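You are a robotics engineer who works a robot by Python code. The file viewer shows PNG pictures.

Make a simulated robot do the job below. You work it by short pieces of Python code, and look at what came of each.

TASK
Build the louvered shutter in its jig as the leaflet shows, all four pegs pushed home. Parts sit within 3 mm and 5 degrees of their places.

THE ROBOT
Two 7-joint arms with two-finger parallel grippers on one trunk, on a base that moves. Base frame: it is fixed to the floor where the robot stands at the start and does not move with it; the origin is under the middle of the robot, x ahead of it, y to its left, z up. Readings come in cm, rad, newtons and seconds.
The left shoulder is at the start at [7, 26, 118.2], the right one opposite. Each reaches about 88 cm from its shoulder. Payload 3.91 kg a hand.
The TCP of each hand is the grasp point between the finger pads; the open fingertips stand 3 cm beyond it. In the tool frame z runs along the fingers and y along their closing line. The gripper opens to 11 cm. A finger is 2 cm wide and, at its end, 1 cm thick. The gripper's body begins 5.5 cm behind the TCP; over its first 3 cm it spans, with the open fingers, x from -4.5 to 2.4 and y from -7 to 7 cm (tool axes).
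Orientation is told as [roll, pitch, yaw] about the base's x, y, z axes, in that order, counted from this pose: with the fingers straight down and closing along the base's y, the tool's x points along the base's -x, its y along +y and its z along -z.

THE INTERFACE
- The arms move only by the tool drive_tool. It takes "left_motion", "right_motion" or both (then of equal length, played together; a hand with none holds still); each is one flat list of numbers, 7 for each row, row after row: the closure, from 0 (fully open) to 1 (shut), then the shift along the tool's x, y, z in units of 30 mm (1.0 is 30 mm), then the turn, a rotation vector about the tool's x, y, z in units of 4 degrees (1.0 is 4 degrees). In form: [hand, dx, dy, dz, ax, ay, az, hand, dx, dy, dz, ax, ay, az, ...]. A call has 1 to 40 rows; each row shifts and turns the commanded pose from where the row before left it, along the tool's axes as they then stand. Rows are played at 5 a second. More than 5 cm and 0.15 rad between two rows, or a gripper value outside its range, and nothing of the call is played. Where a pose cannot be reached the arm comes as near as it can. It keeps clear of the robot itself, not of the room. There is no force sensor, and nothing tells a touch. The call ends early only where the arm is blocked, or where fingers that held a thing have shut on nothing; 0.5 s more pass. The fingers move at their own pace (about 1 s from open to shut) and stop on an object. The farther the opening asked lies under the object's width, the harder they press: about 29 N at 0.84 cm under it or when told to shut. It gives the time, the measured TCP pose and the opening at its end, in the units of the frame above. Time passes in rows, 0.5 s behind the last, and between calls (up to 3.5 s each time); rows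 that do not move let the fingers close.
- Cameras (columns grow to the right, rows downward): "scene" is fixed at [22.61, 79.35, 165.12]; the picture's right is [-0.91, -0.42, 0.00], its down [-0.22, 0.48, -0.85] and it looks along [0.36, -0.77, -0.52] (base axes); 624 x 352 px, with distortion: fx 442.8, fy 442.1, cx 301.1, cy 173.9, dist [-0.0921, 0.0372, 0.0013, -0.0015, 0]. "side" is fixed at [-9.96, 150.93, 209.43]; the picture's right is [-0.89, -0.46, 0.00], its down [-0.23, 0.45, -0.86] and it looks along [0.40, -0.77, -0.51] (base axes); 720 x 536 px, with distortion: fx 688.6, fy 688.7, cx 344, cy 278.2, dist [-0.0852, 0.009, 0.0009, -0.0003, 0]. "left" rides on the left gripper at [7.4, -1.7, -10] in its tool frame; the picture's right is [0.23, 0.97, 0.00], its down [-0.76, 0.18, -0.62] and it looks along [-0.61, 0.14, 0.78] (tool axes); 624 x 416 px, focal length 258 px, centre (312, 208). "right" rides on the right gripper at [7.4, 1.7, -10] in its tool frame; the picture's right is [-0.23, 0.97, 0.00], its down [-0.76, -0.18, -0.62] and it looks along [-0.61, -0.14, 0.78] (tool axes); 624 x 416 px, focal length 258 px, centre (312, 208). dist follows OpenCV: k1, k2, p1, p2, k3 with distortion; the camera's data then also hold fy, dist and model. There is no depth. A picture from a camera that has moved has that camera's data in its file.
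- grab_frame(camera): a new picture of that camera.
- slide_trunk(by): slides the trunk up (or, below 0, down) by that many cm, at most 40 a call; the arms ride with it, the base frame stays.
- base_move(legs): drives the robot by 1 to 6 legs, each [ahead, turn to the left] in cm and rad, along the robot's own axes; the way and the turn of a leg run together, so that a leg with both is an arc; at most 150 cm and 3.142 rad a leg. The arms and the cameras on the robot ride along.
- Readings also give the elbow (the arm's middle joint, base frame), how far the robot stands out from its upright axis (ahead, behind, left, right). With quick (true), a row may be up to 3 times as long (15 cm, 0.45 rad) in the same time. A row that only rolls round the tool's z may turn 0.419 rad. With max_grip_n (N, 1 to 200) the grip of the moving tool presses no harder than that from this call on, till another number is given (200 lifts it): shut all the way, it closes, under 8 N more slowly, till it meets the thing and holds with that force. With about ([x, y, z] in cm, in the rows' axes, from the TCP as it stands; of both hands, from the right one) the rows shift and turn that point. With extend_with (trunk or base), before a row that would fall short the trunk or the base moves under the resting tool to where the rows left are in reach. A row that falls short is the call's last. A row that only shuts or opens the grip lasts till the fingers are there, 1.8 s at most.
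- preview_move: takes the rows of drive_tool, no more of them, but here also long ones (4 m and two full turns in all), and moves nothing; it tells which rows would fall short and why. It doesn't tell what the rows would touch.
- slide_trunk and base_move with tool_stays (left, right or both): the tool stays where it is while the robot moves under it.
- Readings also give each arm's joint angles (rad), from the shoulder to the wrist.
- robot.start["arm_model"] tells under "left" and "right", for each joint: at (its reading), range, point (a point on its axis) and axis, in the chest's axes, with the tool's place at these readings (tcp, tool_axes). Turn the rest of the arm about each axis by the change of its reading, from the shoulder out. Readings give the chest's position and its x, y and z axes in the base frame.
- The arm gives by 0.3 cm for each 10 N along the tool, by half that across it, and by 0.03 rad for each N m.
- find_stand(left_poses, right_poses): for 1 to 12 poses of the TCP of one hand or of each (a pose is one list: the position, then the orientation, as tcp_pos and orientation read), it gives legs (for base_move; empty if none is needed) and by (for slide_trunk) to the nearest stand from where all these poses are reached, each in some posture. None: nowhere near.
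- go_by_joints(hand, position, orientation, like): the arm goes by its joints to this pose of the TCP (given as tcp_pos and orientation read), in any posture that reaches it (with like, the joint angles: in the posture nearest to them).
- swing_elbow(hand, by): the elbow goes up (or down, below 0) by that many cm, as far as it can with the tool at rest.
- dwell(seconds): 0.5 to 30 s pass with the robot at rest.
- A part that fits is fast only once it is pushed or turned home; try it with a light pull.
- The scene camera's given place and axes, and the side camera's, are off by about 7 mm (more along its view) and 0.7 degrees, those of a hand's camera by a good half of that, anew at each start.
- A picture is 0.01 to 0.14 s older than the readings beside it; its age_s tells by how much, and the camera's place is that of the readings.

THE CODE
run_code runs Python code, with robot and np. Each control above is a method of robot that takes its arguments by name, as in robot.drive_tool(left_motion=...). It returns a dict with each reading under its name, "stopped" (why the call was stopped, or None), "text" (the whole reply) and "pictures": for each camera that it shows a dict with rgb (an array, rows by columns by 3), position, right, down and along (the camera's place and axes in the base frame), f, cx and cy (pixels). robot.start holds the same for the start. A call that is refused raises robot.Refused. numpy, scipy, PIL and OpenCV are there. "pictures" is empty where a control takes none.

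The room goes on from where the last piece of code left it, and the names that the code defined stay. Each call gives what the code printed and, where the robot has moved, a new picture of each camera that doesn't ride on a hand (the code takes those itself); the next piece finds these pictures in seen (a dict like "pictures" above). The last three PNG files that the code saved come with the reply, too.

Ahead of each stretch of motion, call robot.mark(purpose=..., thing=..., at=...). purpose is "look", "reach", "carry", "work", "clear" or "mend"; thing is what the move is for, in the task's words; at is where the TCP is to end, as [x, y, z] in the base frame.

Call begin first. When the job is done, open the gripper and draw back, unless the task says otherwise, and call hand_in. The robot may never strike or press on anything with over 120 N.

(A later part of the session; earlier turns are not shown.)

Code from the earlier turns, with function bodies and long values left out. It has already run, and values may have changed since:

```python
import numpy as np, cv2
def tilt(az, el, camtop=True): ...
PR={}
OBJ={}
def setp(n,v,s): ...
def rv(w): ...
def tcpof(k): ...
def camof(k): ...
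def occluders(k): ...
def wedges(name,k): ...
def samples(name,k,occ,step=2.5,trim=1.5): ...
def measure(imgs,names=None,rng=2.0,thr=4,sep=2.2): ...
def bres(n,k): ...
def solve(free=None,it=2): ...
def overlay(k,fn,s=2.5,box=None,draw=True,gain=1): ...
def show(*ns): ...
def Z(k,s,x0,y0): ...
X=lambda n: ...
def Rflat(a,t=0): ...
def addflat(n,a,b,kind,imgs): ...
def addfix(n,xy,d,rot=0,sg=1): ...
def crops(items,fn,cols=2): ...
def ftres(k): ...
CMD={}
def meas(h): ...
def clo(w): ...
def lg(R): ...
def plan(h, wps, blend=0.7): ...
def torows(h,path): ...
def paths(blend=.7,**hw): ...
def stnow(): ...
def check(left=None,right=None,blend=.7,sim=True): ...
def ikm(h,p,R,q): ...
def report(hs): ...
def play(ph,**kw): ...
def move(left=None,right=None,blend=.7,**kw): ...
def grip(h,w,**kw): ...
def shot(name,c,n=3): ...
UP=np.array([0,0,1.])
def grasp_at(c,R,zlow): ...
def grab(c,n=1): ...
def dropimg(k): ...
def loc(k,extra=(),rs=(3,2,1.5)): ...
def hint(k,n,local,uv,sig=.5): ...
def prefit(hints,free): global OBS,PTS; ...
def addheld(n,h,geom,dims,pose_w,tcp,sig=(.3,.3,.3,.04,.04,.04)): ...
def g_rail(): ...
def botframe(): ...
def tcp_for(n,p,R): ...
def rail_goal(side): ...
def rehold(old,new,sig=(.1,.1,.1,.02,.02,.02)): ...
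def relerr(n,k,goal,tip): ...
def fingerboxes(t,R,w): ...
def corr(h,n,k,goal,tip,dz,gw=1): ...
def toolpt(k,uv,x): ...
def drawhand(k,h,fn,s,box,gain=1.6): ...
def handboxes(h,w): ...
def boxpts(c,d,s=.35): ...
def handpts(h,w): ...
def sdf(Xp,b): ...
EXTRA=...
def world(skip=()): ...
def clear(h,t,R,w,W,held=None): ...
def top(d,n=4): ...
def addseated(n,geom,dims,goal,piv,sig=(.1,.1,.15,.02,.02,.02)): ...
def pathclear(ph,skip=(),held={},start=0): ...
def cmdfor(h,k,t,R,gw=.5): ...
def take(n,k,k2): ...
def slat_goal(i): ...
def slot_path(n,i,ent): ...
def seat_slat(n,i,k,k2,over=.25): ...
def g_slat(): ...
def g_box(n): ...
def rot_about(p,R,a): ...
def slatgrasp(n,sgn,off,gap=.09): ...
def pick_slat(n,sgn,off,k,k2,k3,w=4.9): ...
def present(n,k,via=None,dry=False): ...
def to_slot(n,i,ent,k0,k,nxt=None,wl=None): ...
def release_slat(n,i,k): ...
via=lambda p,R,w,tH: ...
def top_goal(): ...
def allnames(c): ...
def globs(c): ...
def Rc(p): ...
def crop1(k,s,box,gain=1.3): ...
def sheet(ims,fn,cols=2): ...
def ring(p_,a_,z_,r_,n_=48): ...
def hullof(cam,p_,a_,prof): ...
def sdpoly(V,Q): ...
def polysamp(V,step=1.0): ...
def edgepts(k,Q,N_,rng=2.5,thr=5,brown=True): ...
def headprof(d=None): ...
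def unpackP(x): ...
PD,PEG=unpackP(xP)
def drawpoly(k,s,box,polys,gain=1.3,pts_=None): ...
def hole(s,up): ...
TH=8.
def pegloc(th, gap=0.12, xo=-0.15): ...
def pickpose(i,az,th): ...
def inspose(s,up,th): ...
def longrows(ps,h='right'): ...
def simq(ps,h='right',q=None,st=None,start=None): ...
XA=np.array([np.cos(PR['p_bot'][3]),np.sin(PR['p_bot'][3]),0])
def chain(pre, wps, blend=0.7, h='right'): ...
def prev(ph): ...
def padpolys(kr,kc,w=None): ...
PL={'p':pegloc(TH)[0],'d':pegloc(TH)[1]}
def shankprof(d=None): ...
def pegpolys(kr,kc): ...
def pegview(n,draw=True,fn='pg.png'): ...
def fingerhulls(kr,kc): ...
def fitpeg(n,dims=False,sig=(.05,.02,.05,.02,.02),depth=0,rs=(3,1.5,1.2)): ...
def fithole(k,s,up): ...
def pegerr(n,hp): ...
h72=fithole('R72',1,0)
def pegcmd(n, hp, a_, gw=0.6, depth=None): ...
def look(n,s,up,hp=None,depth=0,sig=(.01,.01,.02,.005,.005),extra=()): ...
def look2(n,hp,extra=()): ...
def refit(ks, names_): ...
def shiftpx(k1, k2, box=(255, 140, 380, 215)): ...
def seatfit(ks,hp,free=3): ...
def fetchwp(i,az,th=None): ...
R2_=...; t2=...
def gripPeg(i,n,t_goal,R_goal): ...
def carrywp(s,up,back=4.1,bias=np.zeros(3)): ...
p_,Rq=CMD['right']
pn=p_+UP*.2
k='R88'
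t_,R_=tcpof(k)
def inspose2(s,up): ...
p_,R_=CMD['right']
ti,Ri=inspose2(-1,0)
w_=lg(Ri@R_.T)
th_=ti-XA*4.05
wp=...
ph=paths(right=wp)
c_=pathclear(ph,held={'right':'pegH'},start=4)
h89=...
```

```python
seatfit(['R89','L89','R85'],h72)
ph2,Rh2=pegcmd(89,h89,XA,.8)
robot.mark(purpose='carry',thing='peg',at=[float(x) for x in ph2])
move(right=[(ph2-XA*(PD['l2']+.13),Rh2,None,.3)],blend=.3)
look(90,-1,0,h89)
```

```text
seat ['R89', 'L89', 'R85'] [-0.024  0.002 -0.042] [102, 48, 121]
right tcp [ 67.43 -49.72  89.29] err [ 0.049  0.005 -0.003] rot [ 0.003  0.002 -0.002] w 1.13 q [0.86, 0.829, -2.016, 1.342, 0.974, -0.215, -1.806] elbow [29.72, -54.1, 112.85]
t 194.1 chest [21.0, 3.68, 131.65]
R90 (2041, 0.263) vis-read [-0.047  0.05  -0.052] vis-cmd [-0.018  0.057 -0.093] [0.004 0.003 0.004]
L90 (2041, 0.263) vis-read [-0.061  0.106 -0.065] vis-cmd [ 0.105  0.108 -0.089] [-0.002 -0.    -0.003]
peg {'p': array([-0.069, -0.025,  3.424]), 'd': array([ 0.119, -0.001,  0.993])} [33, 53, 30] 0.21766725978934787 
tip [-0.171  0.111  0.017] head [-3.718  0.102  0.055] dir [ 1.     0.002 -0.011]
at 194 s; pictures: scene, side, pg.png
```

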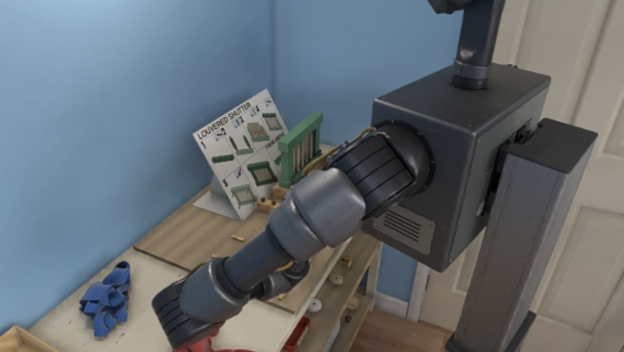

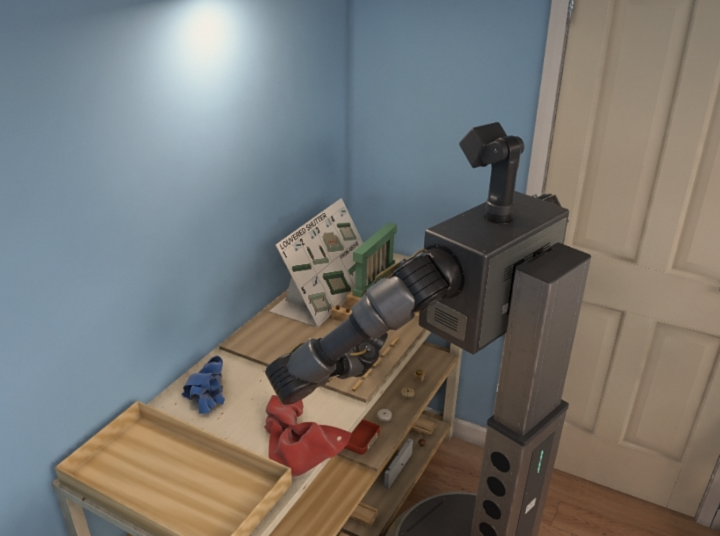

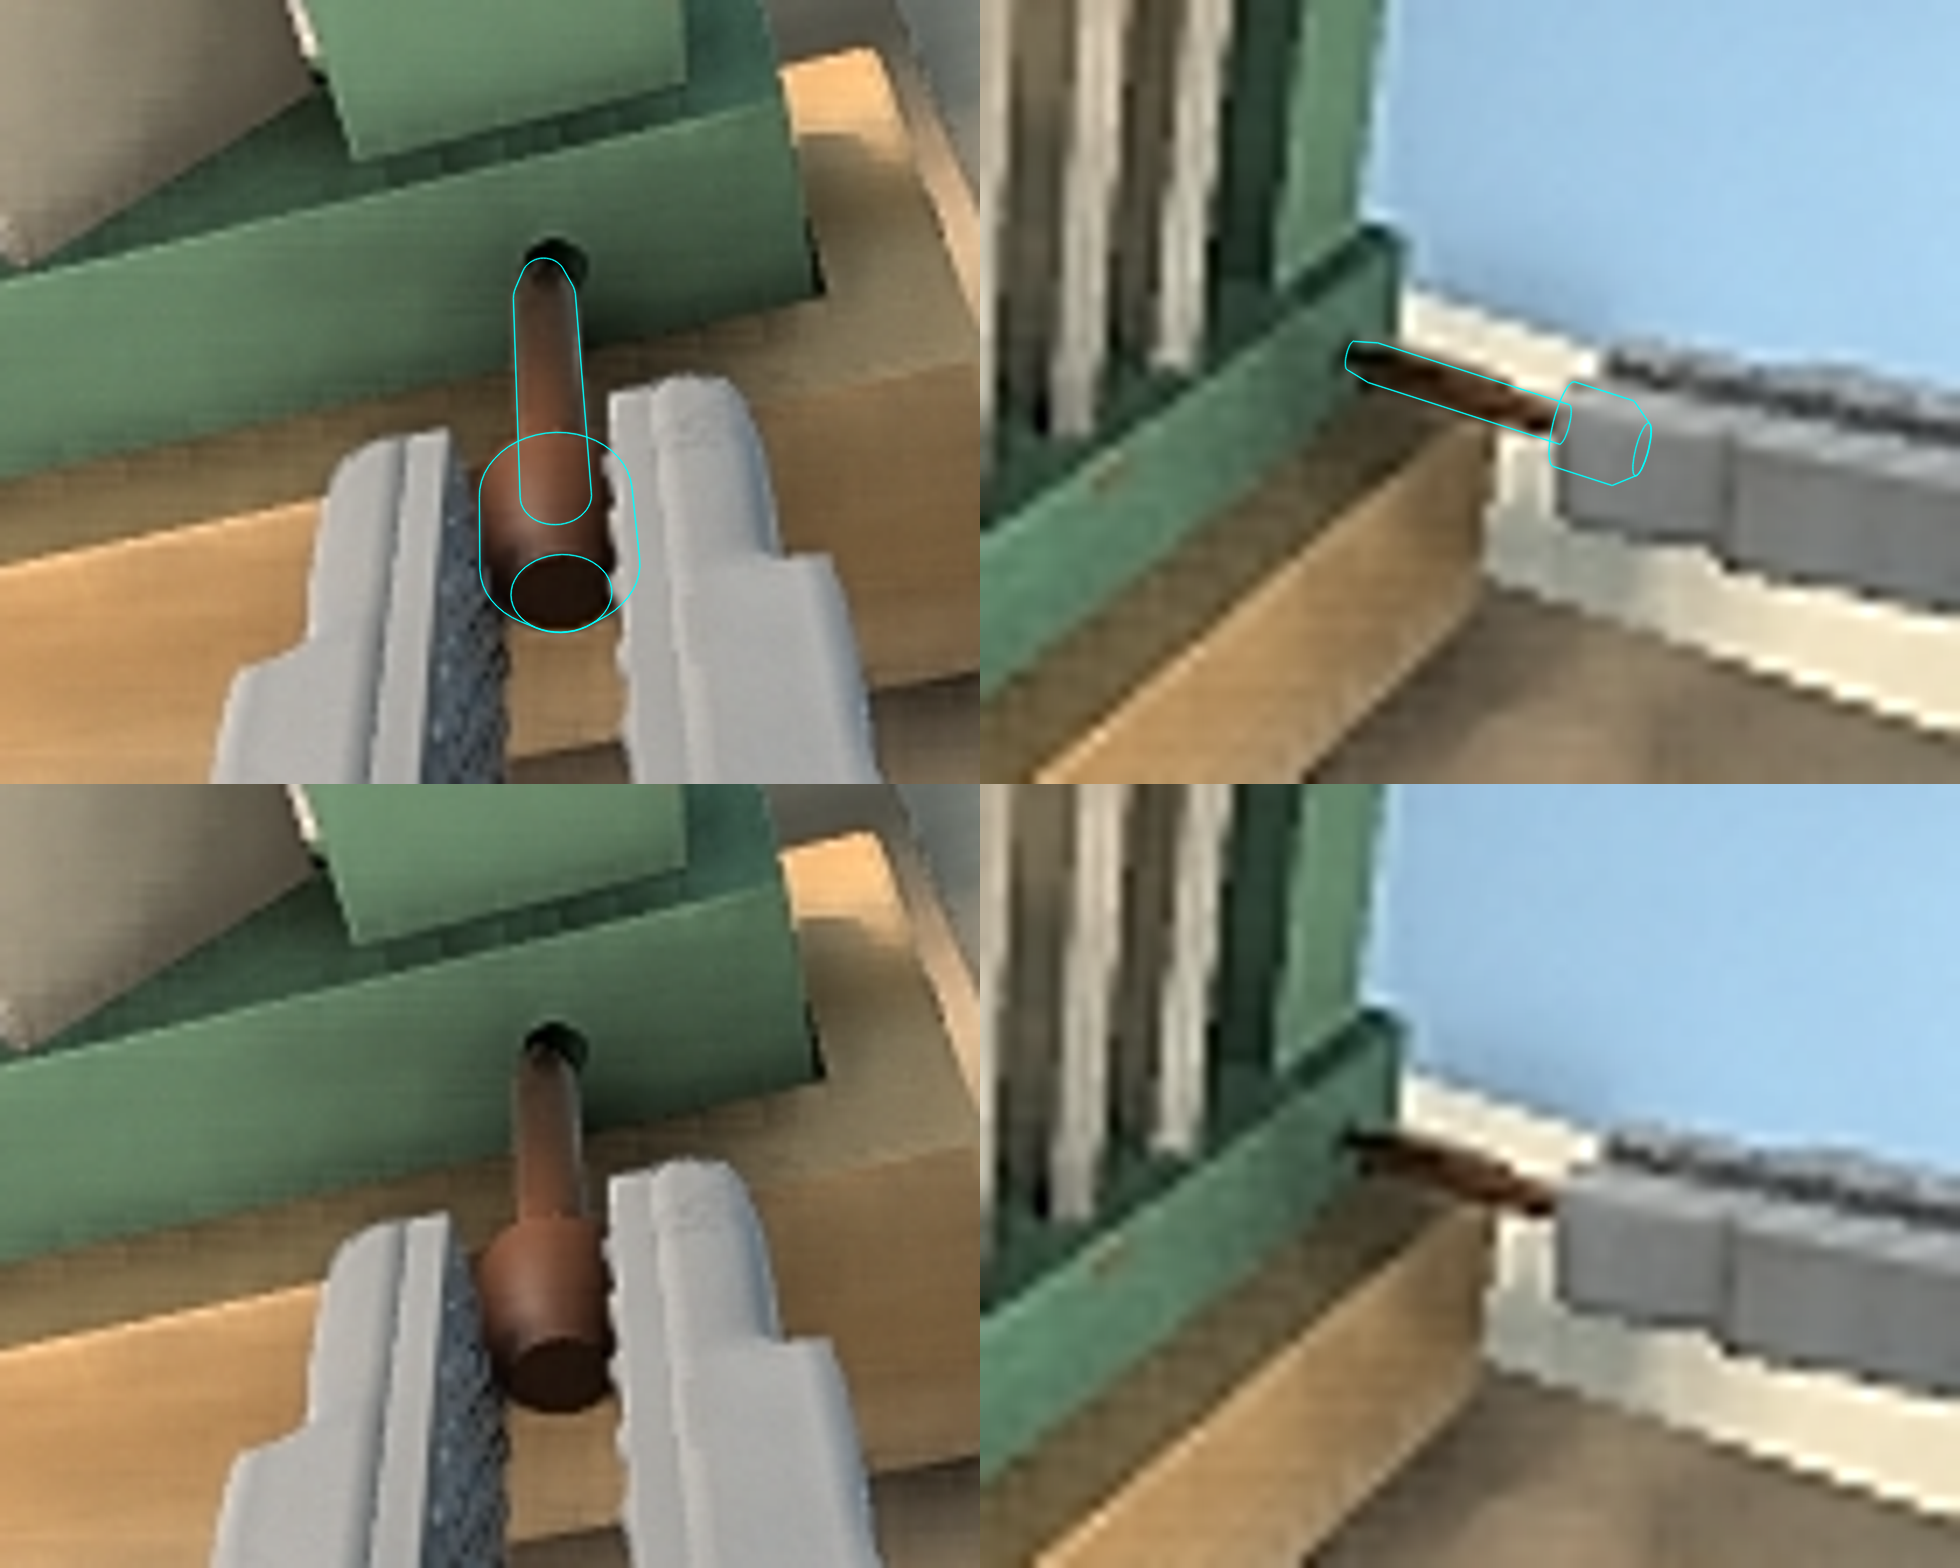

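```python
pa,Rh2=pegcmd(90,h89,XA,.5); YA=np.cross(UP,XA); ph2=pa+YA*.025
robot.mark(purpose='work',thing='peg',at=[float(x) for x in ph2])
move(right=[(ph2-XA*(PD['l2']+.06),Rh2,None,.14),(ph2-XA*(PD['l2']-.4),Rh2,None,.22),(ph2-XA*2.6,Rh2,None,.35)],blend=.2)
look(91,-1,0,h89,depth=1.0)
```

```text
right tcp [ 68.43 -49.78  89.14] err [-0.063  0.056 -0.099] rot [-0.001 -0.001 -0.001] w 1.13 q [0.86, 0.805, -2.0, 1.299, 0.962, -0.208, -1.791] elbow [30.52, -53.69, 112.4]
t 196.2 chest [20.98, 3.65, 131.65]
R91 (2034, 0.261) vis-read [ 0.041 -0.051 -0.017] vis-cmd [-0.006  0.053 -0.097] [ 0.    -0.001  0.003]
L91 (2034, 0.261) vis-read [-0.055  0.11  -0.059] vis-cmd [ 0.099  0.094 -0.086] [-0.002 -0.001 -0.003]
peg {'p': array([-0.065, -0.022,  3.423]), 'd': array([0.12 , 0.002, 0.993])} [33, 18, 15] 0.12225158716381657 
tip [ 0.962 -0.002  0.031] head [-2.586  0.009  0.032] dir [ 1.    -0.003 -0.   ]
at 196 s; pictures: scene, side, pg.png
```

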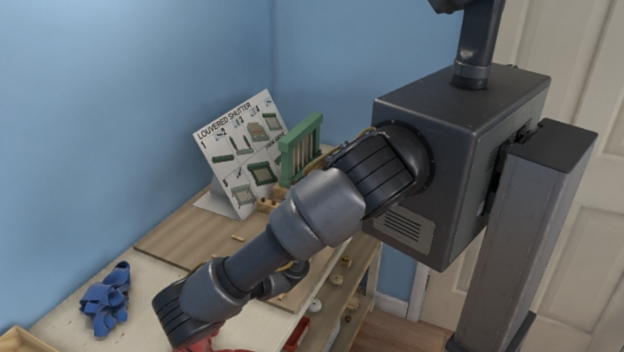

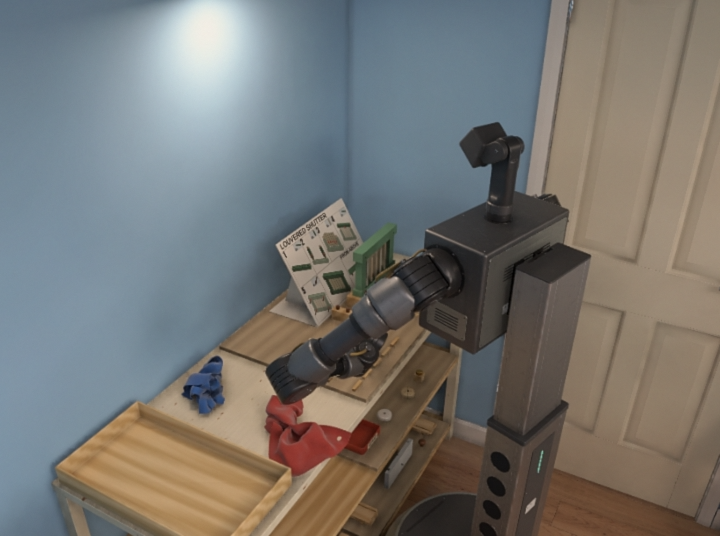

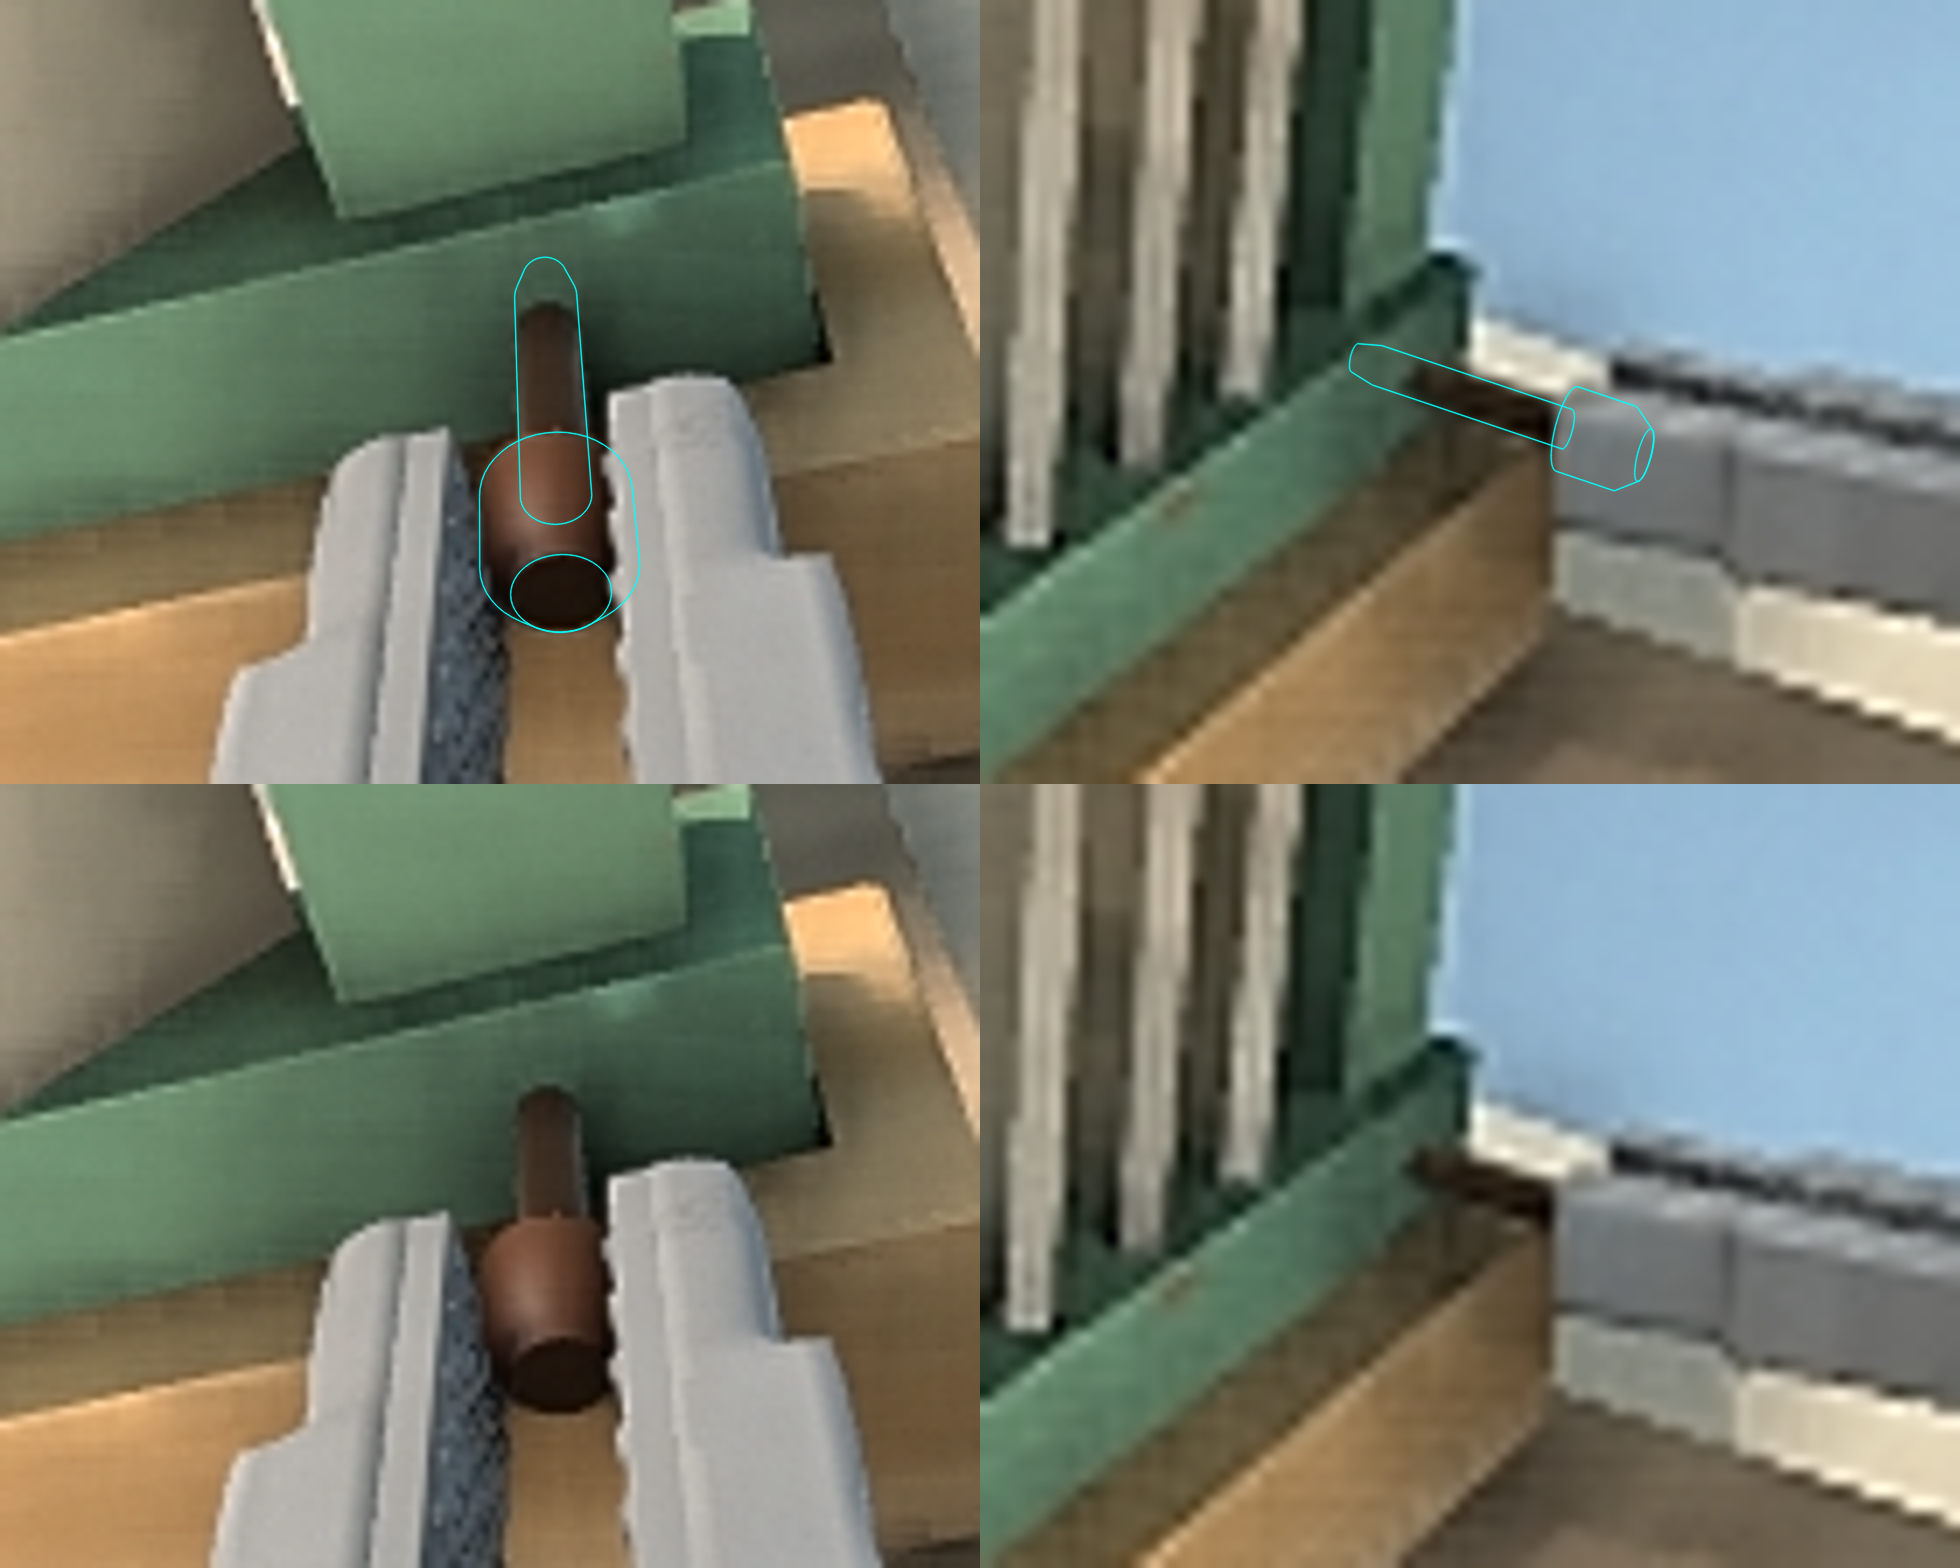

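```python
ph2=ph2-UP*.02
move(right=[(ph2,Rh2,None,.55),(ph2+XA*.65,Rh2,None,.35)],blend=.2)
look2(92,h89)
```

```text
right tcp [ 71.39 -50.02  89.33] err [-0.352 -0.084  0.111] rot [-0.002 -0.002  0.005] w 1.13 q [0.878, 0.752, -1.97, 1.206, 0.901, -0.185, -1.74] elbow [32.43, -52.89, 111.85]
t 198.1 chest [20.8, 3.69, 131.64]
R92 (1802, 0.38) vis-read [ 0.02   0.101 -0.199] vis-cmd [-0.409  0.084 -0.155] [-0.003 -0.005  0.002]
L92 (1802, 0.38) vis-read [-0.204  0.074 -0.211] vis-cmd [-0.27   0.125 -0.15 ] [ 0.001 -0.013 -0.006]
slip in hand [ 0.008 -0.016]  on axis: head at [0.227 0.039]
tip [ 3.809  0.011 -0.017] head [ 0.262  0.025 -0.031] dir [ 1.    -0.004  0.004]
at 198 s; pictures: scene, side, pg.png
```

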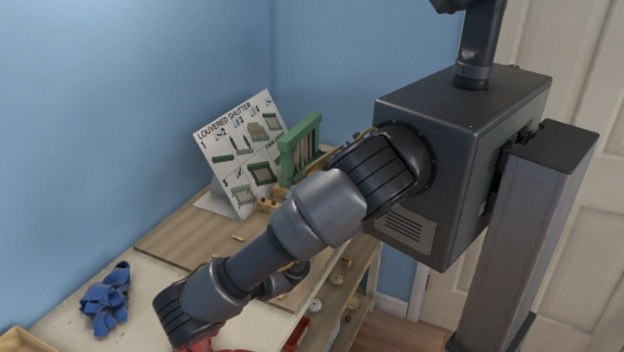

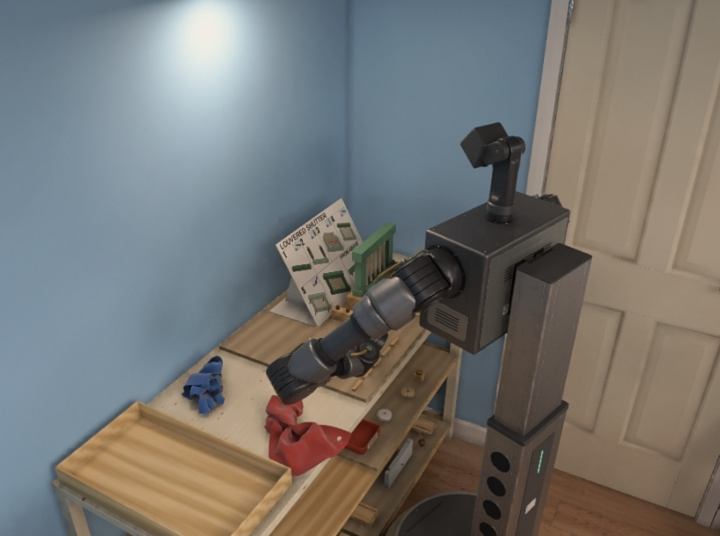

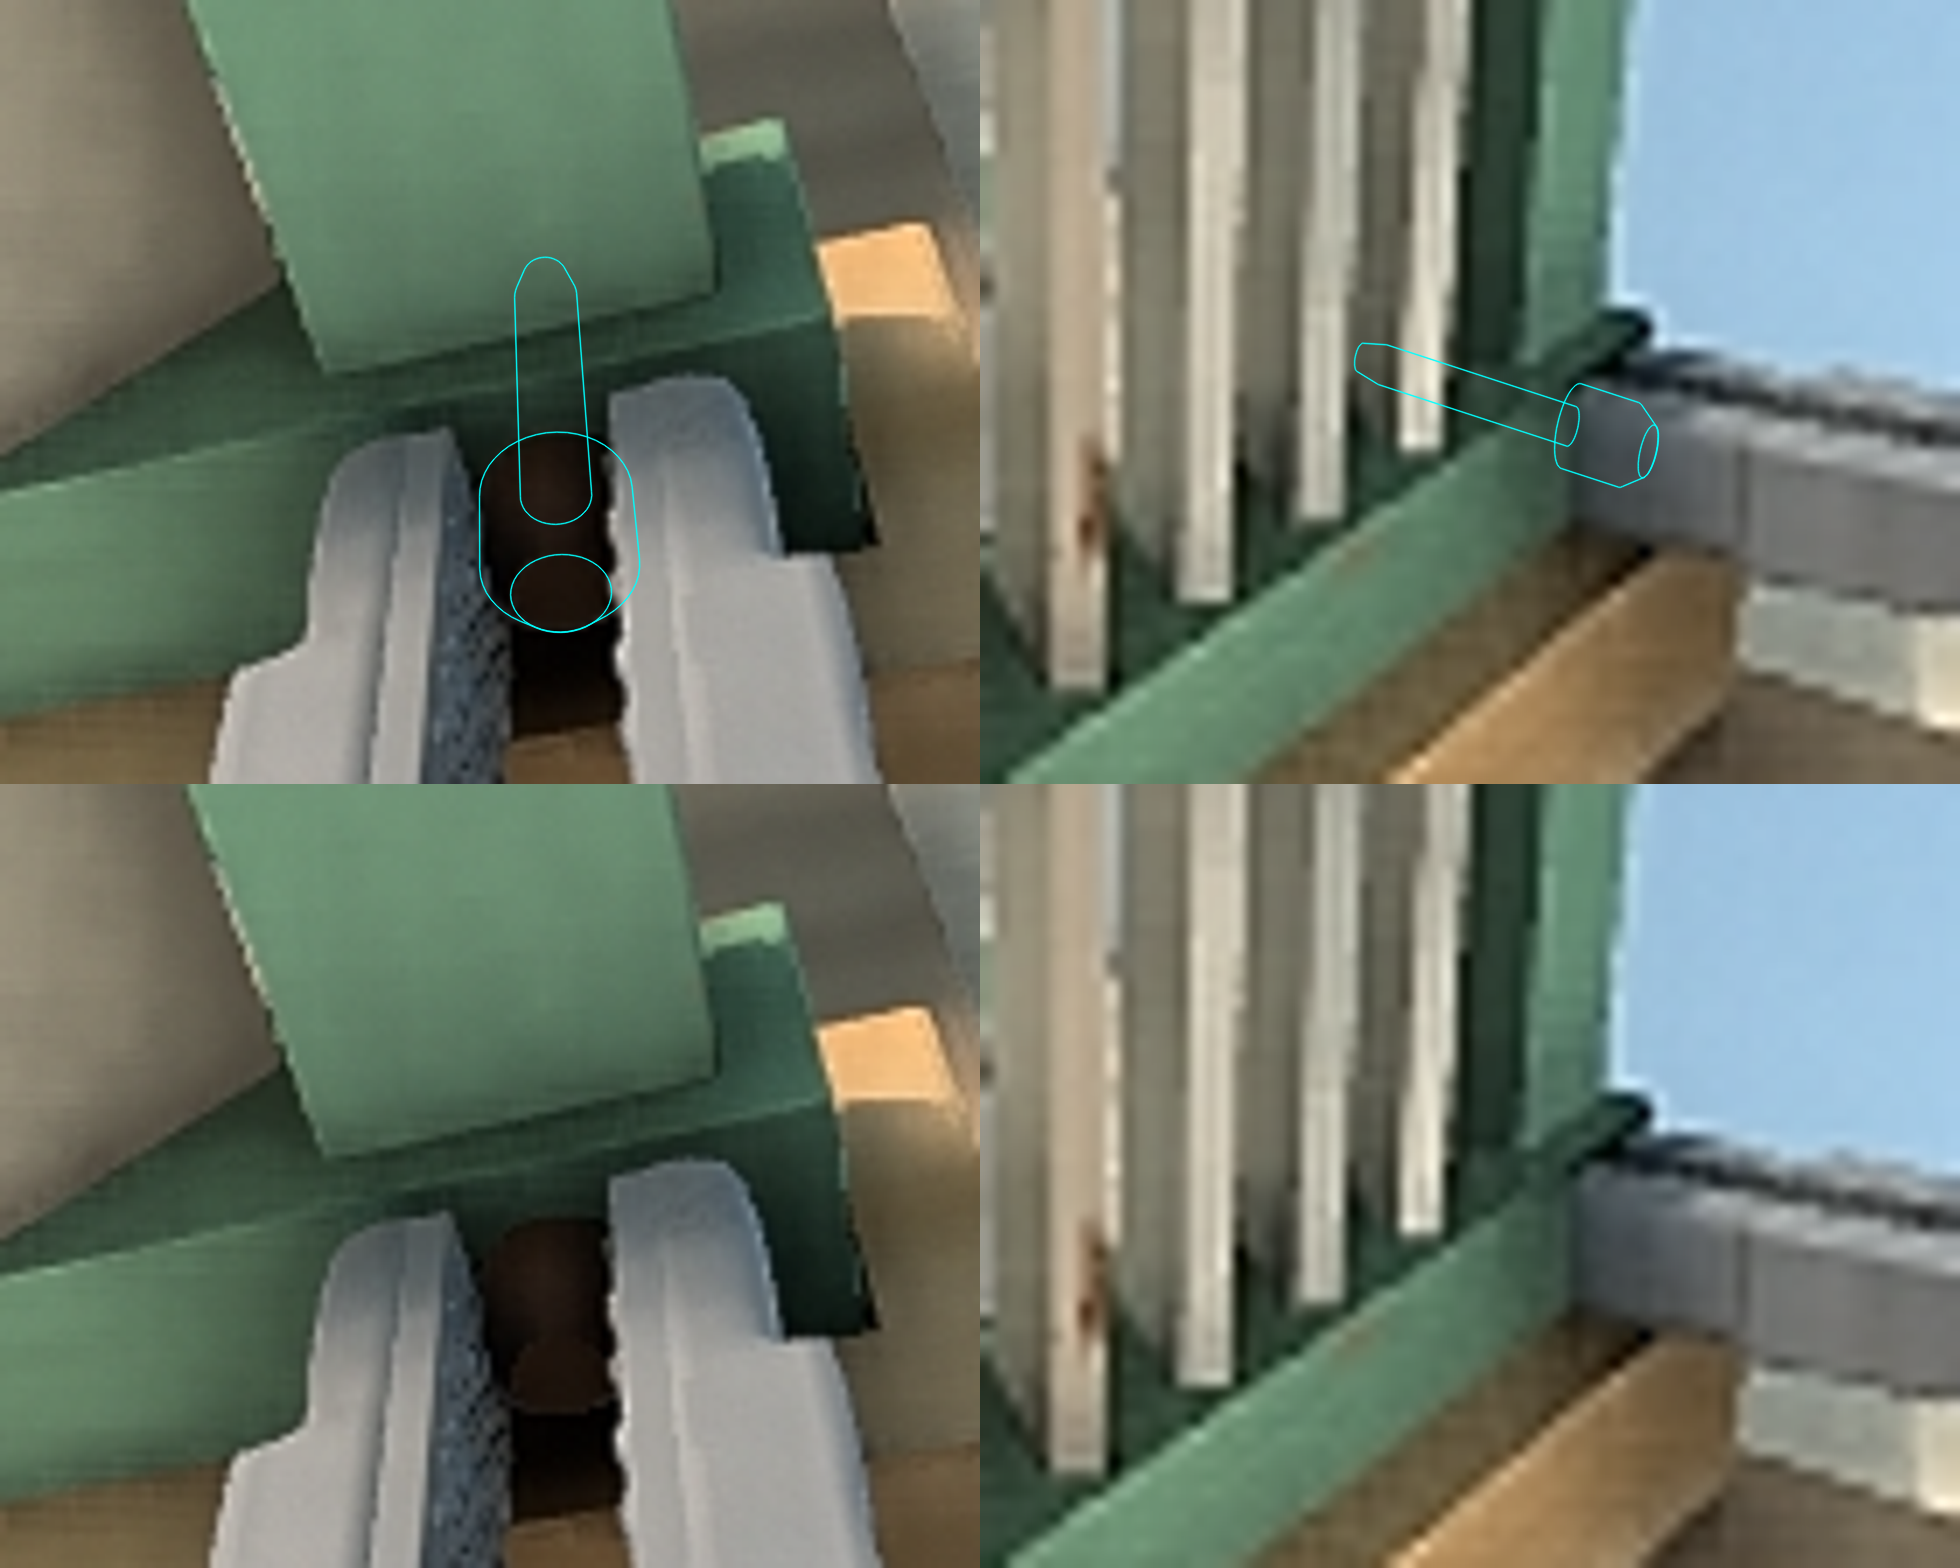

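```python
FRP=['bot','rR','rL','S2','S1','S0','S-1','S-2','T']
FC=botframe()[0]-UP*3.33
def frT(k):
    n_='fr_'+k[1:] if k else None
    v=PR[n_] if n_ in PR else (FRNOW if k is None else np.zeros(6)); return v[:3],rv(v[3:])
FRNOW=np.zeros(6)
def wrap(f0):
    def f1(k):
        p_,R_=f0(k); t_,Q_=frT(k); return FC+t_+Q_@(p_-FC),Q_@R_
    return f1
for n_ in FRP:
    if 'pose0' not in OBJ[n_]: OBJ[n_]['pose0']=OBJ[n_]['pose']
    OBJ[n_]['pose']=wrap(OBJ[n_]['pose0'])
def locfr(n,quiet=False):
    global FRNOW
    nm='fr_%d'%n; setp(nm,np.zeros(6),[.3,.2,.2,.01,.05,.02])
    for o_ in FRP:
        if nm not in OBJ[o_]['deps']: OBJ[o_]['deps'].append(nm)
    for k in ('R%d'%n,'L%d'%n): PR['n_'+k]=PR['n_'+k]*0
    loc(['R%d'%n,'L%d'%n],[nm],rs=(4,3,2,1.5)); FRNOW=PR[nm].copy()
for n_ in (72,76,78,81,82,83,89,91,92): locfr(n_)
crops([('R92',1.5,(0,0,624,416),True,1.2),('L92',6,(170,0,330,170),True,1.2)],'a.png',2)
```

```text
R72 (53033, 0.247) vis-read [-0.062  0.037 -0.061] vis-cmd [-0.239  0.073  0.012] [-0.001 -0.001 -0.002]
L72 (53033, 0.247) vis-read [ 0.012  0.169 -0.057] vis-cmd [ 0.109  0.218 -0.048] [-0.002  0.001 -0.007]
fr_72 [-0.13   0.     0.007 -0.001  0.002 -0.006] +- [0.011 0.008 0.01  0.    0.001 0.001]
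R76 (52780, 0.245) vis-read [-0.183 -0.008 -0.061] vis-cmd [-0.571  0.046 -0.102] [ 0.005 -0.004 -0.004]
L76 (52780, 0.245) vis-read [ 0.085  0.167 -0.059] vis-cmd [0.013 0.161 0.015] [-0.002  0.    -0.006]
fr_76 [-0.063  0.003 -0.021 -0.     0.003 -0.007] +- [0.011 0.009 0.011 0.    0.001 0.001]
R78 (52812, 0.244) vis-read [-0.138  0.027  0.048] vis-cmd [-1.24   0.094 -0.093] [ 0.005 -0.001 -0.003]
L78 (52812, 0.244) vis-read [ 0.114  0.116 -0.056] vis-cmd [-0.172  0.182  0.08 ] [-0.002 -0.002 -0.007]
fr_78 [-0.056 -0.002 -0.002 -0.     0.009 -0.007] +- [0.011 0.009 0.011 0.    0.001 0.001]
R81 (52907, 0.242) vis-read [-0.105 -0.01  -0.035] vis-cmd [-0.734  0.044 -0.046] [ 0.001  0.002 -0.005]
L81 (52907, 0.242) vis-read [-0.069  0.073 -0.041] vis-cmd [0.018 0.159 0.001] [-0.002 -0.    -0.007]
fr_81 [-0.085 -0.012  0.038 -0.     0.023 -0.006] +- [0.011 0.009 0.012 0.    0.001 0.001]
R82 (52916, 0.242) vis-read [-0.139 -0.025  0.057] vis-cmd [-0.026  0.031 -0.14 ] [-0.    -0.004 -0.006]
L82 (52916, 0.242) vis-read [-0.029  0.147  0.038] vis-cmd [ 0.202  0.186 -0.078] [-0.002  0.001 -0.006]
fr_82 [-0.079 -0.012  0.008 -0.001  0.002 -0.006] +- [0.011 0.009 0.011 0.001 0.001 0.001]
R83 (52889, 0.242) vis-read [-0.116  0.006  0.009] vis-cmd [ 0.001  0.043 -0.163] [ 0.    -0.004 -0.006]
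L83 (52889, 0.242) vis-read [-0.043  0.141  0.029] vis-cmd [ 0.197  0.183 -0.09 ] [-0.002  0.    -0.006]
fr_83 [-0.079 -0.015  0.007 -0.001  0.001 -0.006] +- [0.011 0.009 0.011 0.    0.001 0.001]
R89 (52904, 0.241) vis-read [-0.044  0.039 -0.029] vis-cmd [-0.057  0.022 -0.149] [ 0.004 -0.    -0.002]
L89 (52904, 0.241) vis-read [ 0.015  0.161 -0.063] vis-cmd [ 0.171  0.162 -0.092] [-0.002  0.001 -0.006]
fr_89 [-0.037  0.026 -0.007 -0.001 -0.002 -0.006] +- [0.012 0.008 0.007 0.    0.001 0.001]
R91 (52893, 0.241) vis-read [-0.016  0.007 -0.029] vis-cmd [-0.062  0.111 -0.109] [-0.001 -0.002 -0.   ]
L91 (52893, 0.241) vis-read [ 0.021  0.149 -0.095] vis-cmd [ 0.174  0.133 -0.122] [-0.003  0.001 -0.005]
fr_91 [-0.013  0.04  -0.018 -0.002 -0.002 -0.005] +- [0.012 0.008 0.007 0.    0.001 0.001]
R92 (52986, 0.241) vis-read [-0.154  0.178 -0.057] vis-cmd [-0.583  0.161 -0.013] [-0.004 -0.001  0.001]
L92 (52986, 0.241) vis-read [-0.145  0.095 -0.103] vis-cmd [-0.211  0.146 -0.042] [-0.002 -0.005 -0.005]
fr_92 [-0.15   0.103  0.075  0.     0.021  0.005] +- [0.013 0.008 0.011 0.001 0.001 0.001]
at 198 s; pictures: a.png
```

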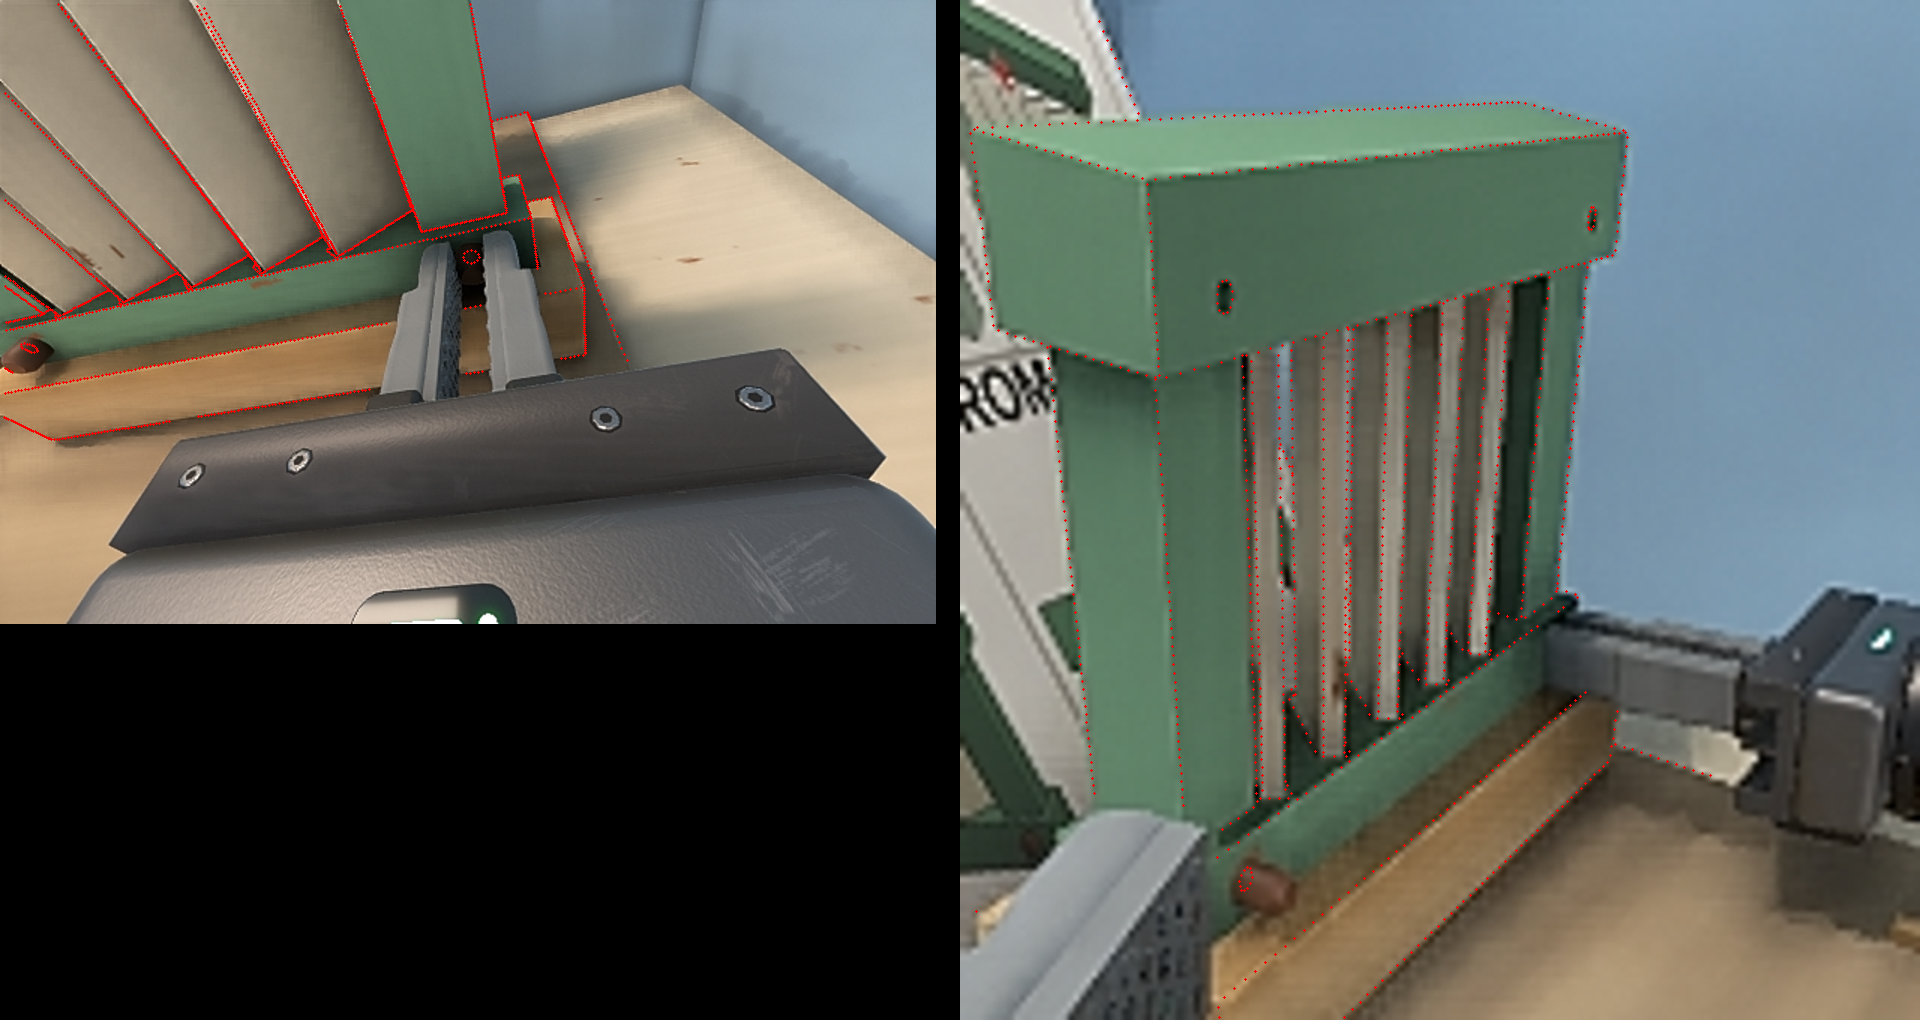

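```python
def holeN(n,hp):
    t_,Q_=frT('R%d'%n); return FC+t_+Q_@(hp-FC),Q_@XA
def pegrel(n,hp):
    t_,R_=tcpof('R%d'%n); h_,a_=holeN(n,hp); Rb=frT('R%d'%n)[1]@botframe()[1]; d_=R_@PL['d']; p_=t_+R_@PL['p']
    print(n,'rel. to the frame: tip',Rb.T@(p_+d_*PD['l2']-h_),'head',Rb.T@(p_-h_),'dir',Rb.T@d_)
pegrel(91,h89); pegrel(92,h89)
robot.mark(purpose='work',thing='peg',at=[float(x) for x in ph2])
move(right=[(ph2-XA*.10,Rh2,None,.3)],blend=.3)
shot('R93','right'); shot('L93','left'); locfr(93); pegrel(93,h89); pegview(93)
```

```text
91 rel. to the frame: tip [ 0.975 -0.014  0.034] head [-2.572 -0.009  0.038] dir [ 1.    -0.001 -0.001]
92 rel. to the frame: tip [ 3.688 -0.036  0.058] head [ 0.142 -0.    -0.015] dir [ 1.    -0.01   0.021]
right tcp [ 71.17 -50.02  89.19] err [ 0.178 -0.107 -0.029] rot [-0.001 -0.002 -0.002] w 1.13 q [0.874, 0.759, -1.969, 1.222, 0.908, -0.192, -1.751] elbow [32.31, -52.96, 111.82]
t 199.1 chest [21.07, 3.57, 131.59]
R93 (54420, 0.24) vis-read [-0.096  0.135 -0.099] vis-cmd [ 0.058  0.095 -0.099] [ 0.001 -0.003  0.001]
L93 (54420, 0.24) vis-read [ 0.022  0.118 -0.08 ] vis-cmd [ 0.202  0.172 -0.115] [-0.002  0.001 -0.005]
fr_93 [-0.028  0.044 -0.001 -0.001 -0.002 -0.003] +- [0.012 0.009 0.011 0.001 0.001 0.001]
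93 rel. to the frame: tip [ 3.59  -0.007  0.008] head [ 0.042 -0.002  0.01 ] dir [ 1.    -0.002 -0.001]
at 199 s; pictures: scene, side, pg.png
```

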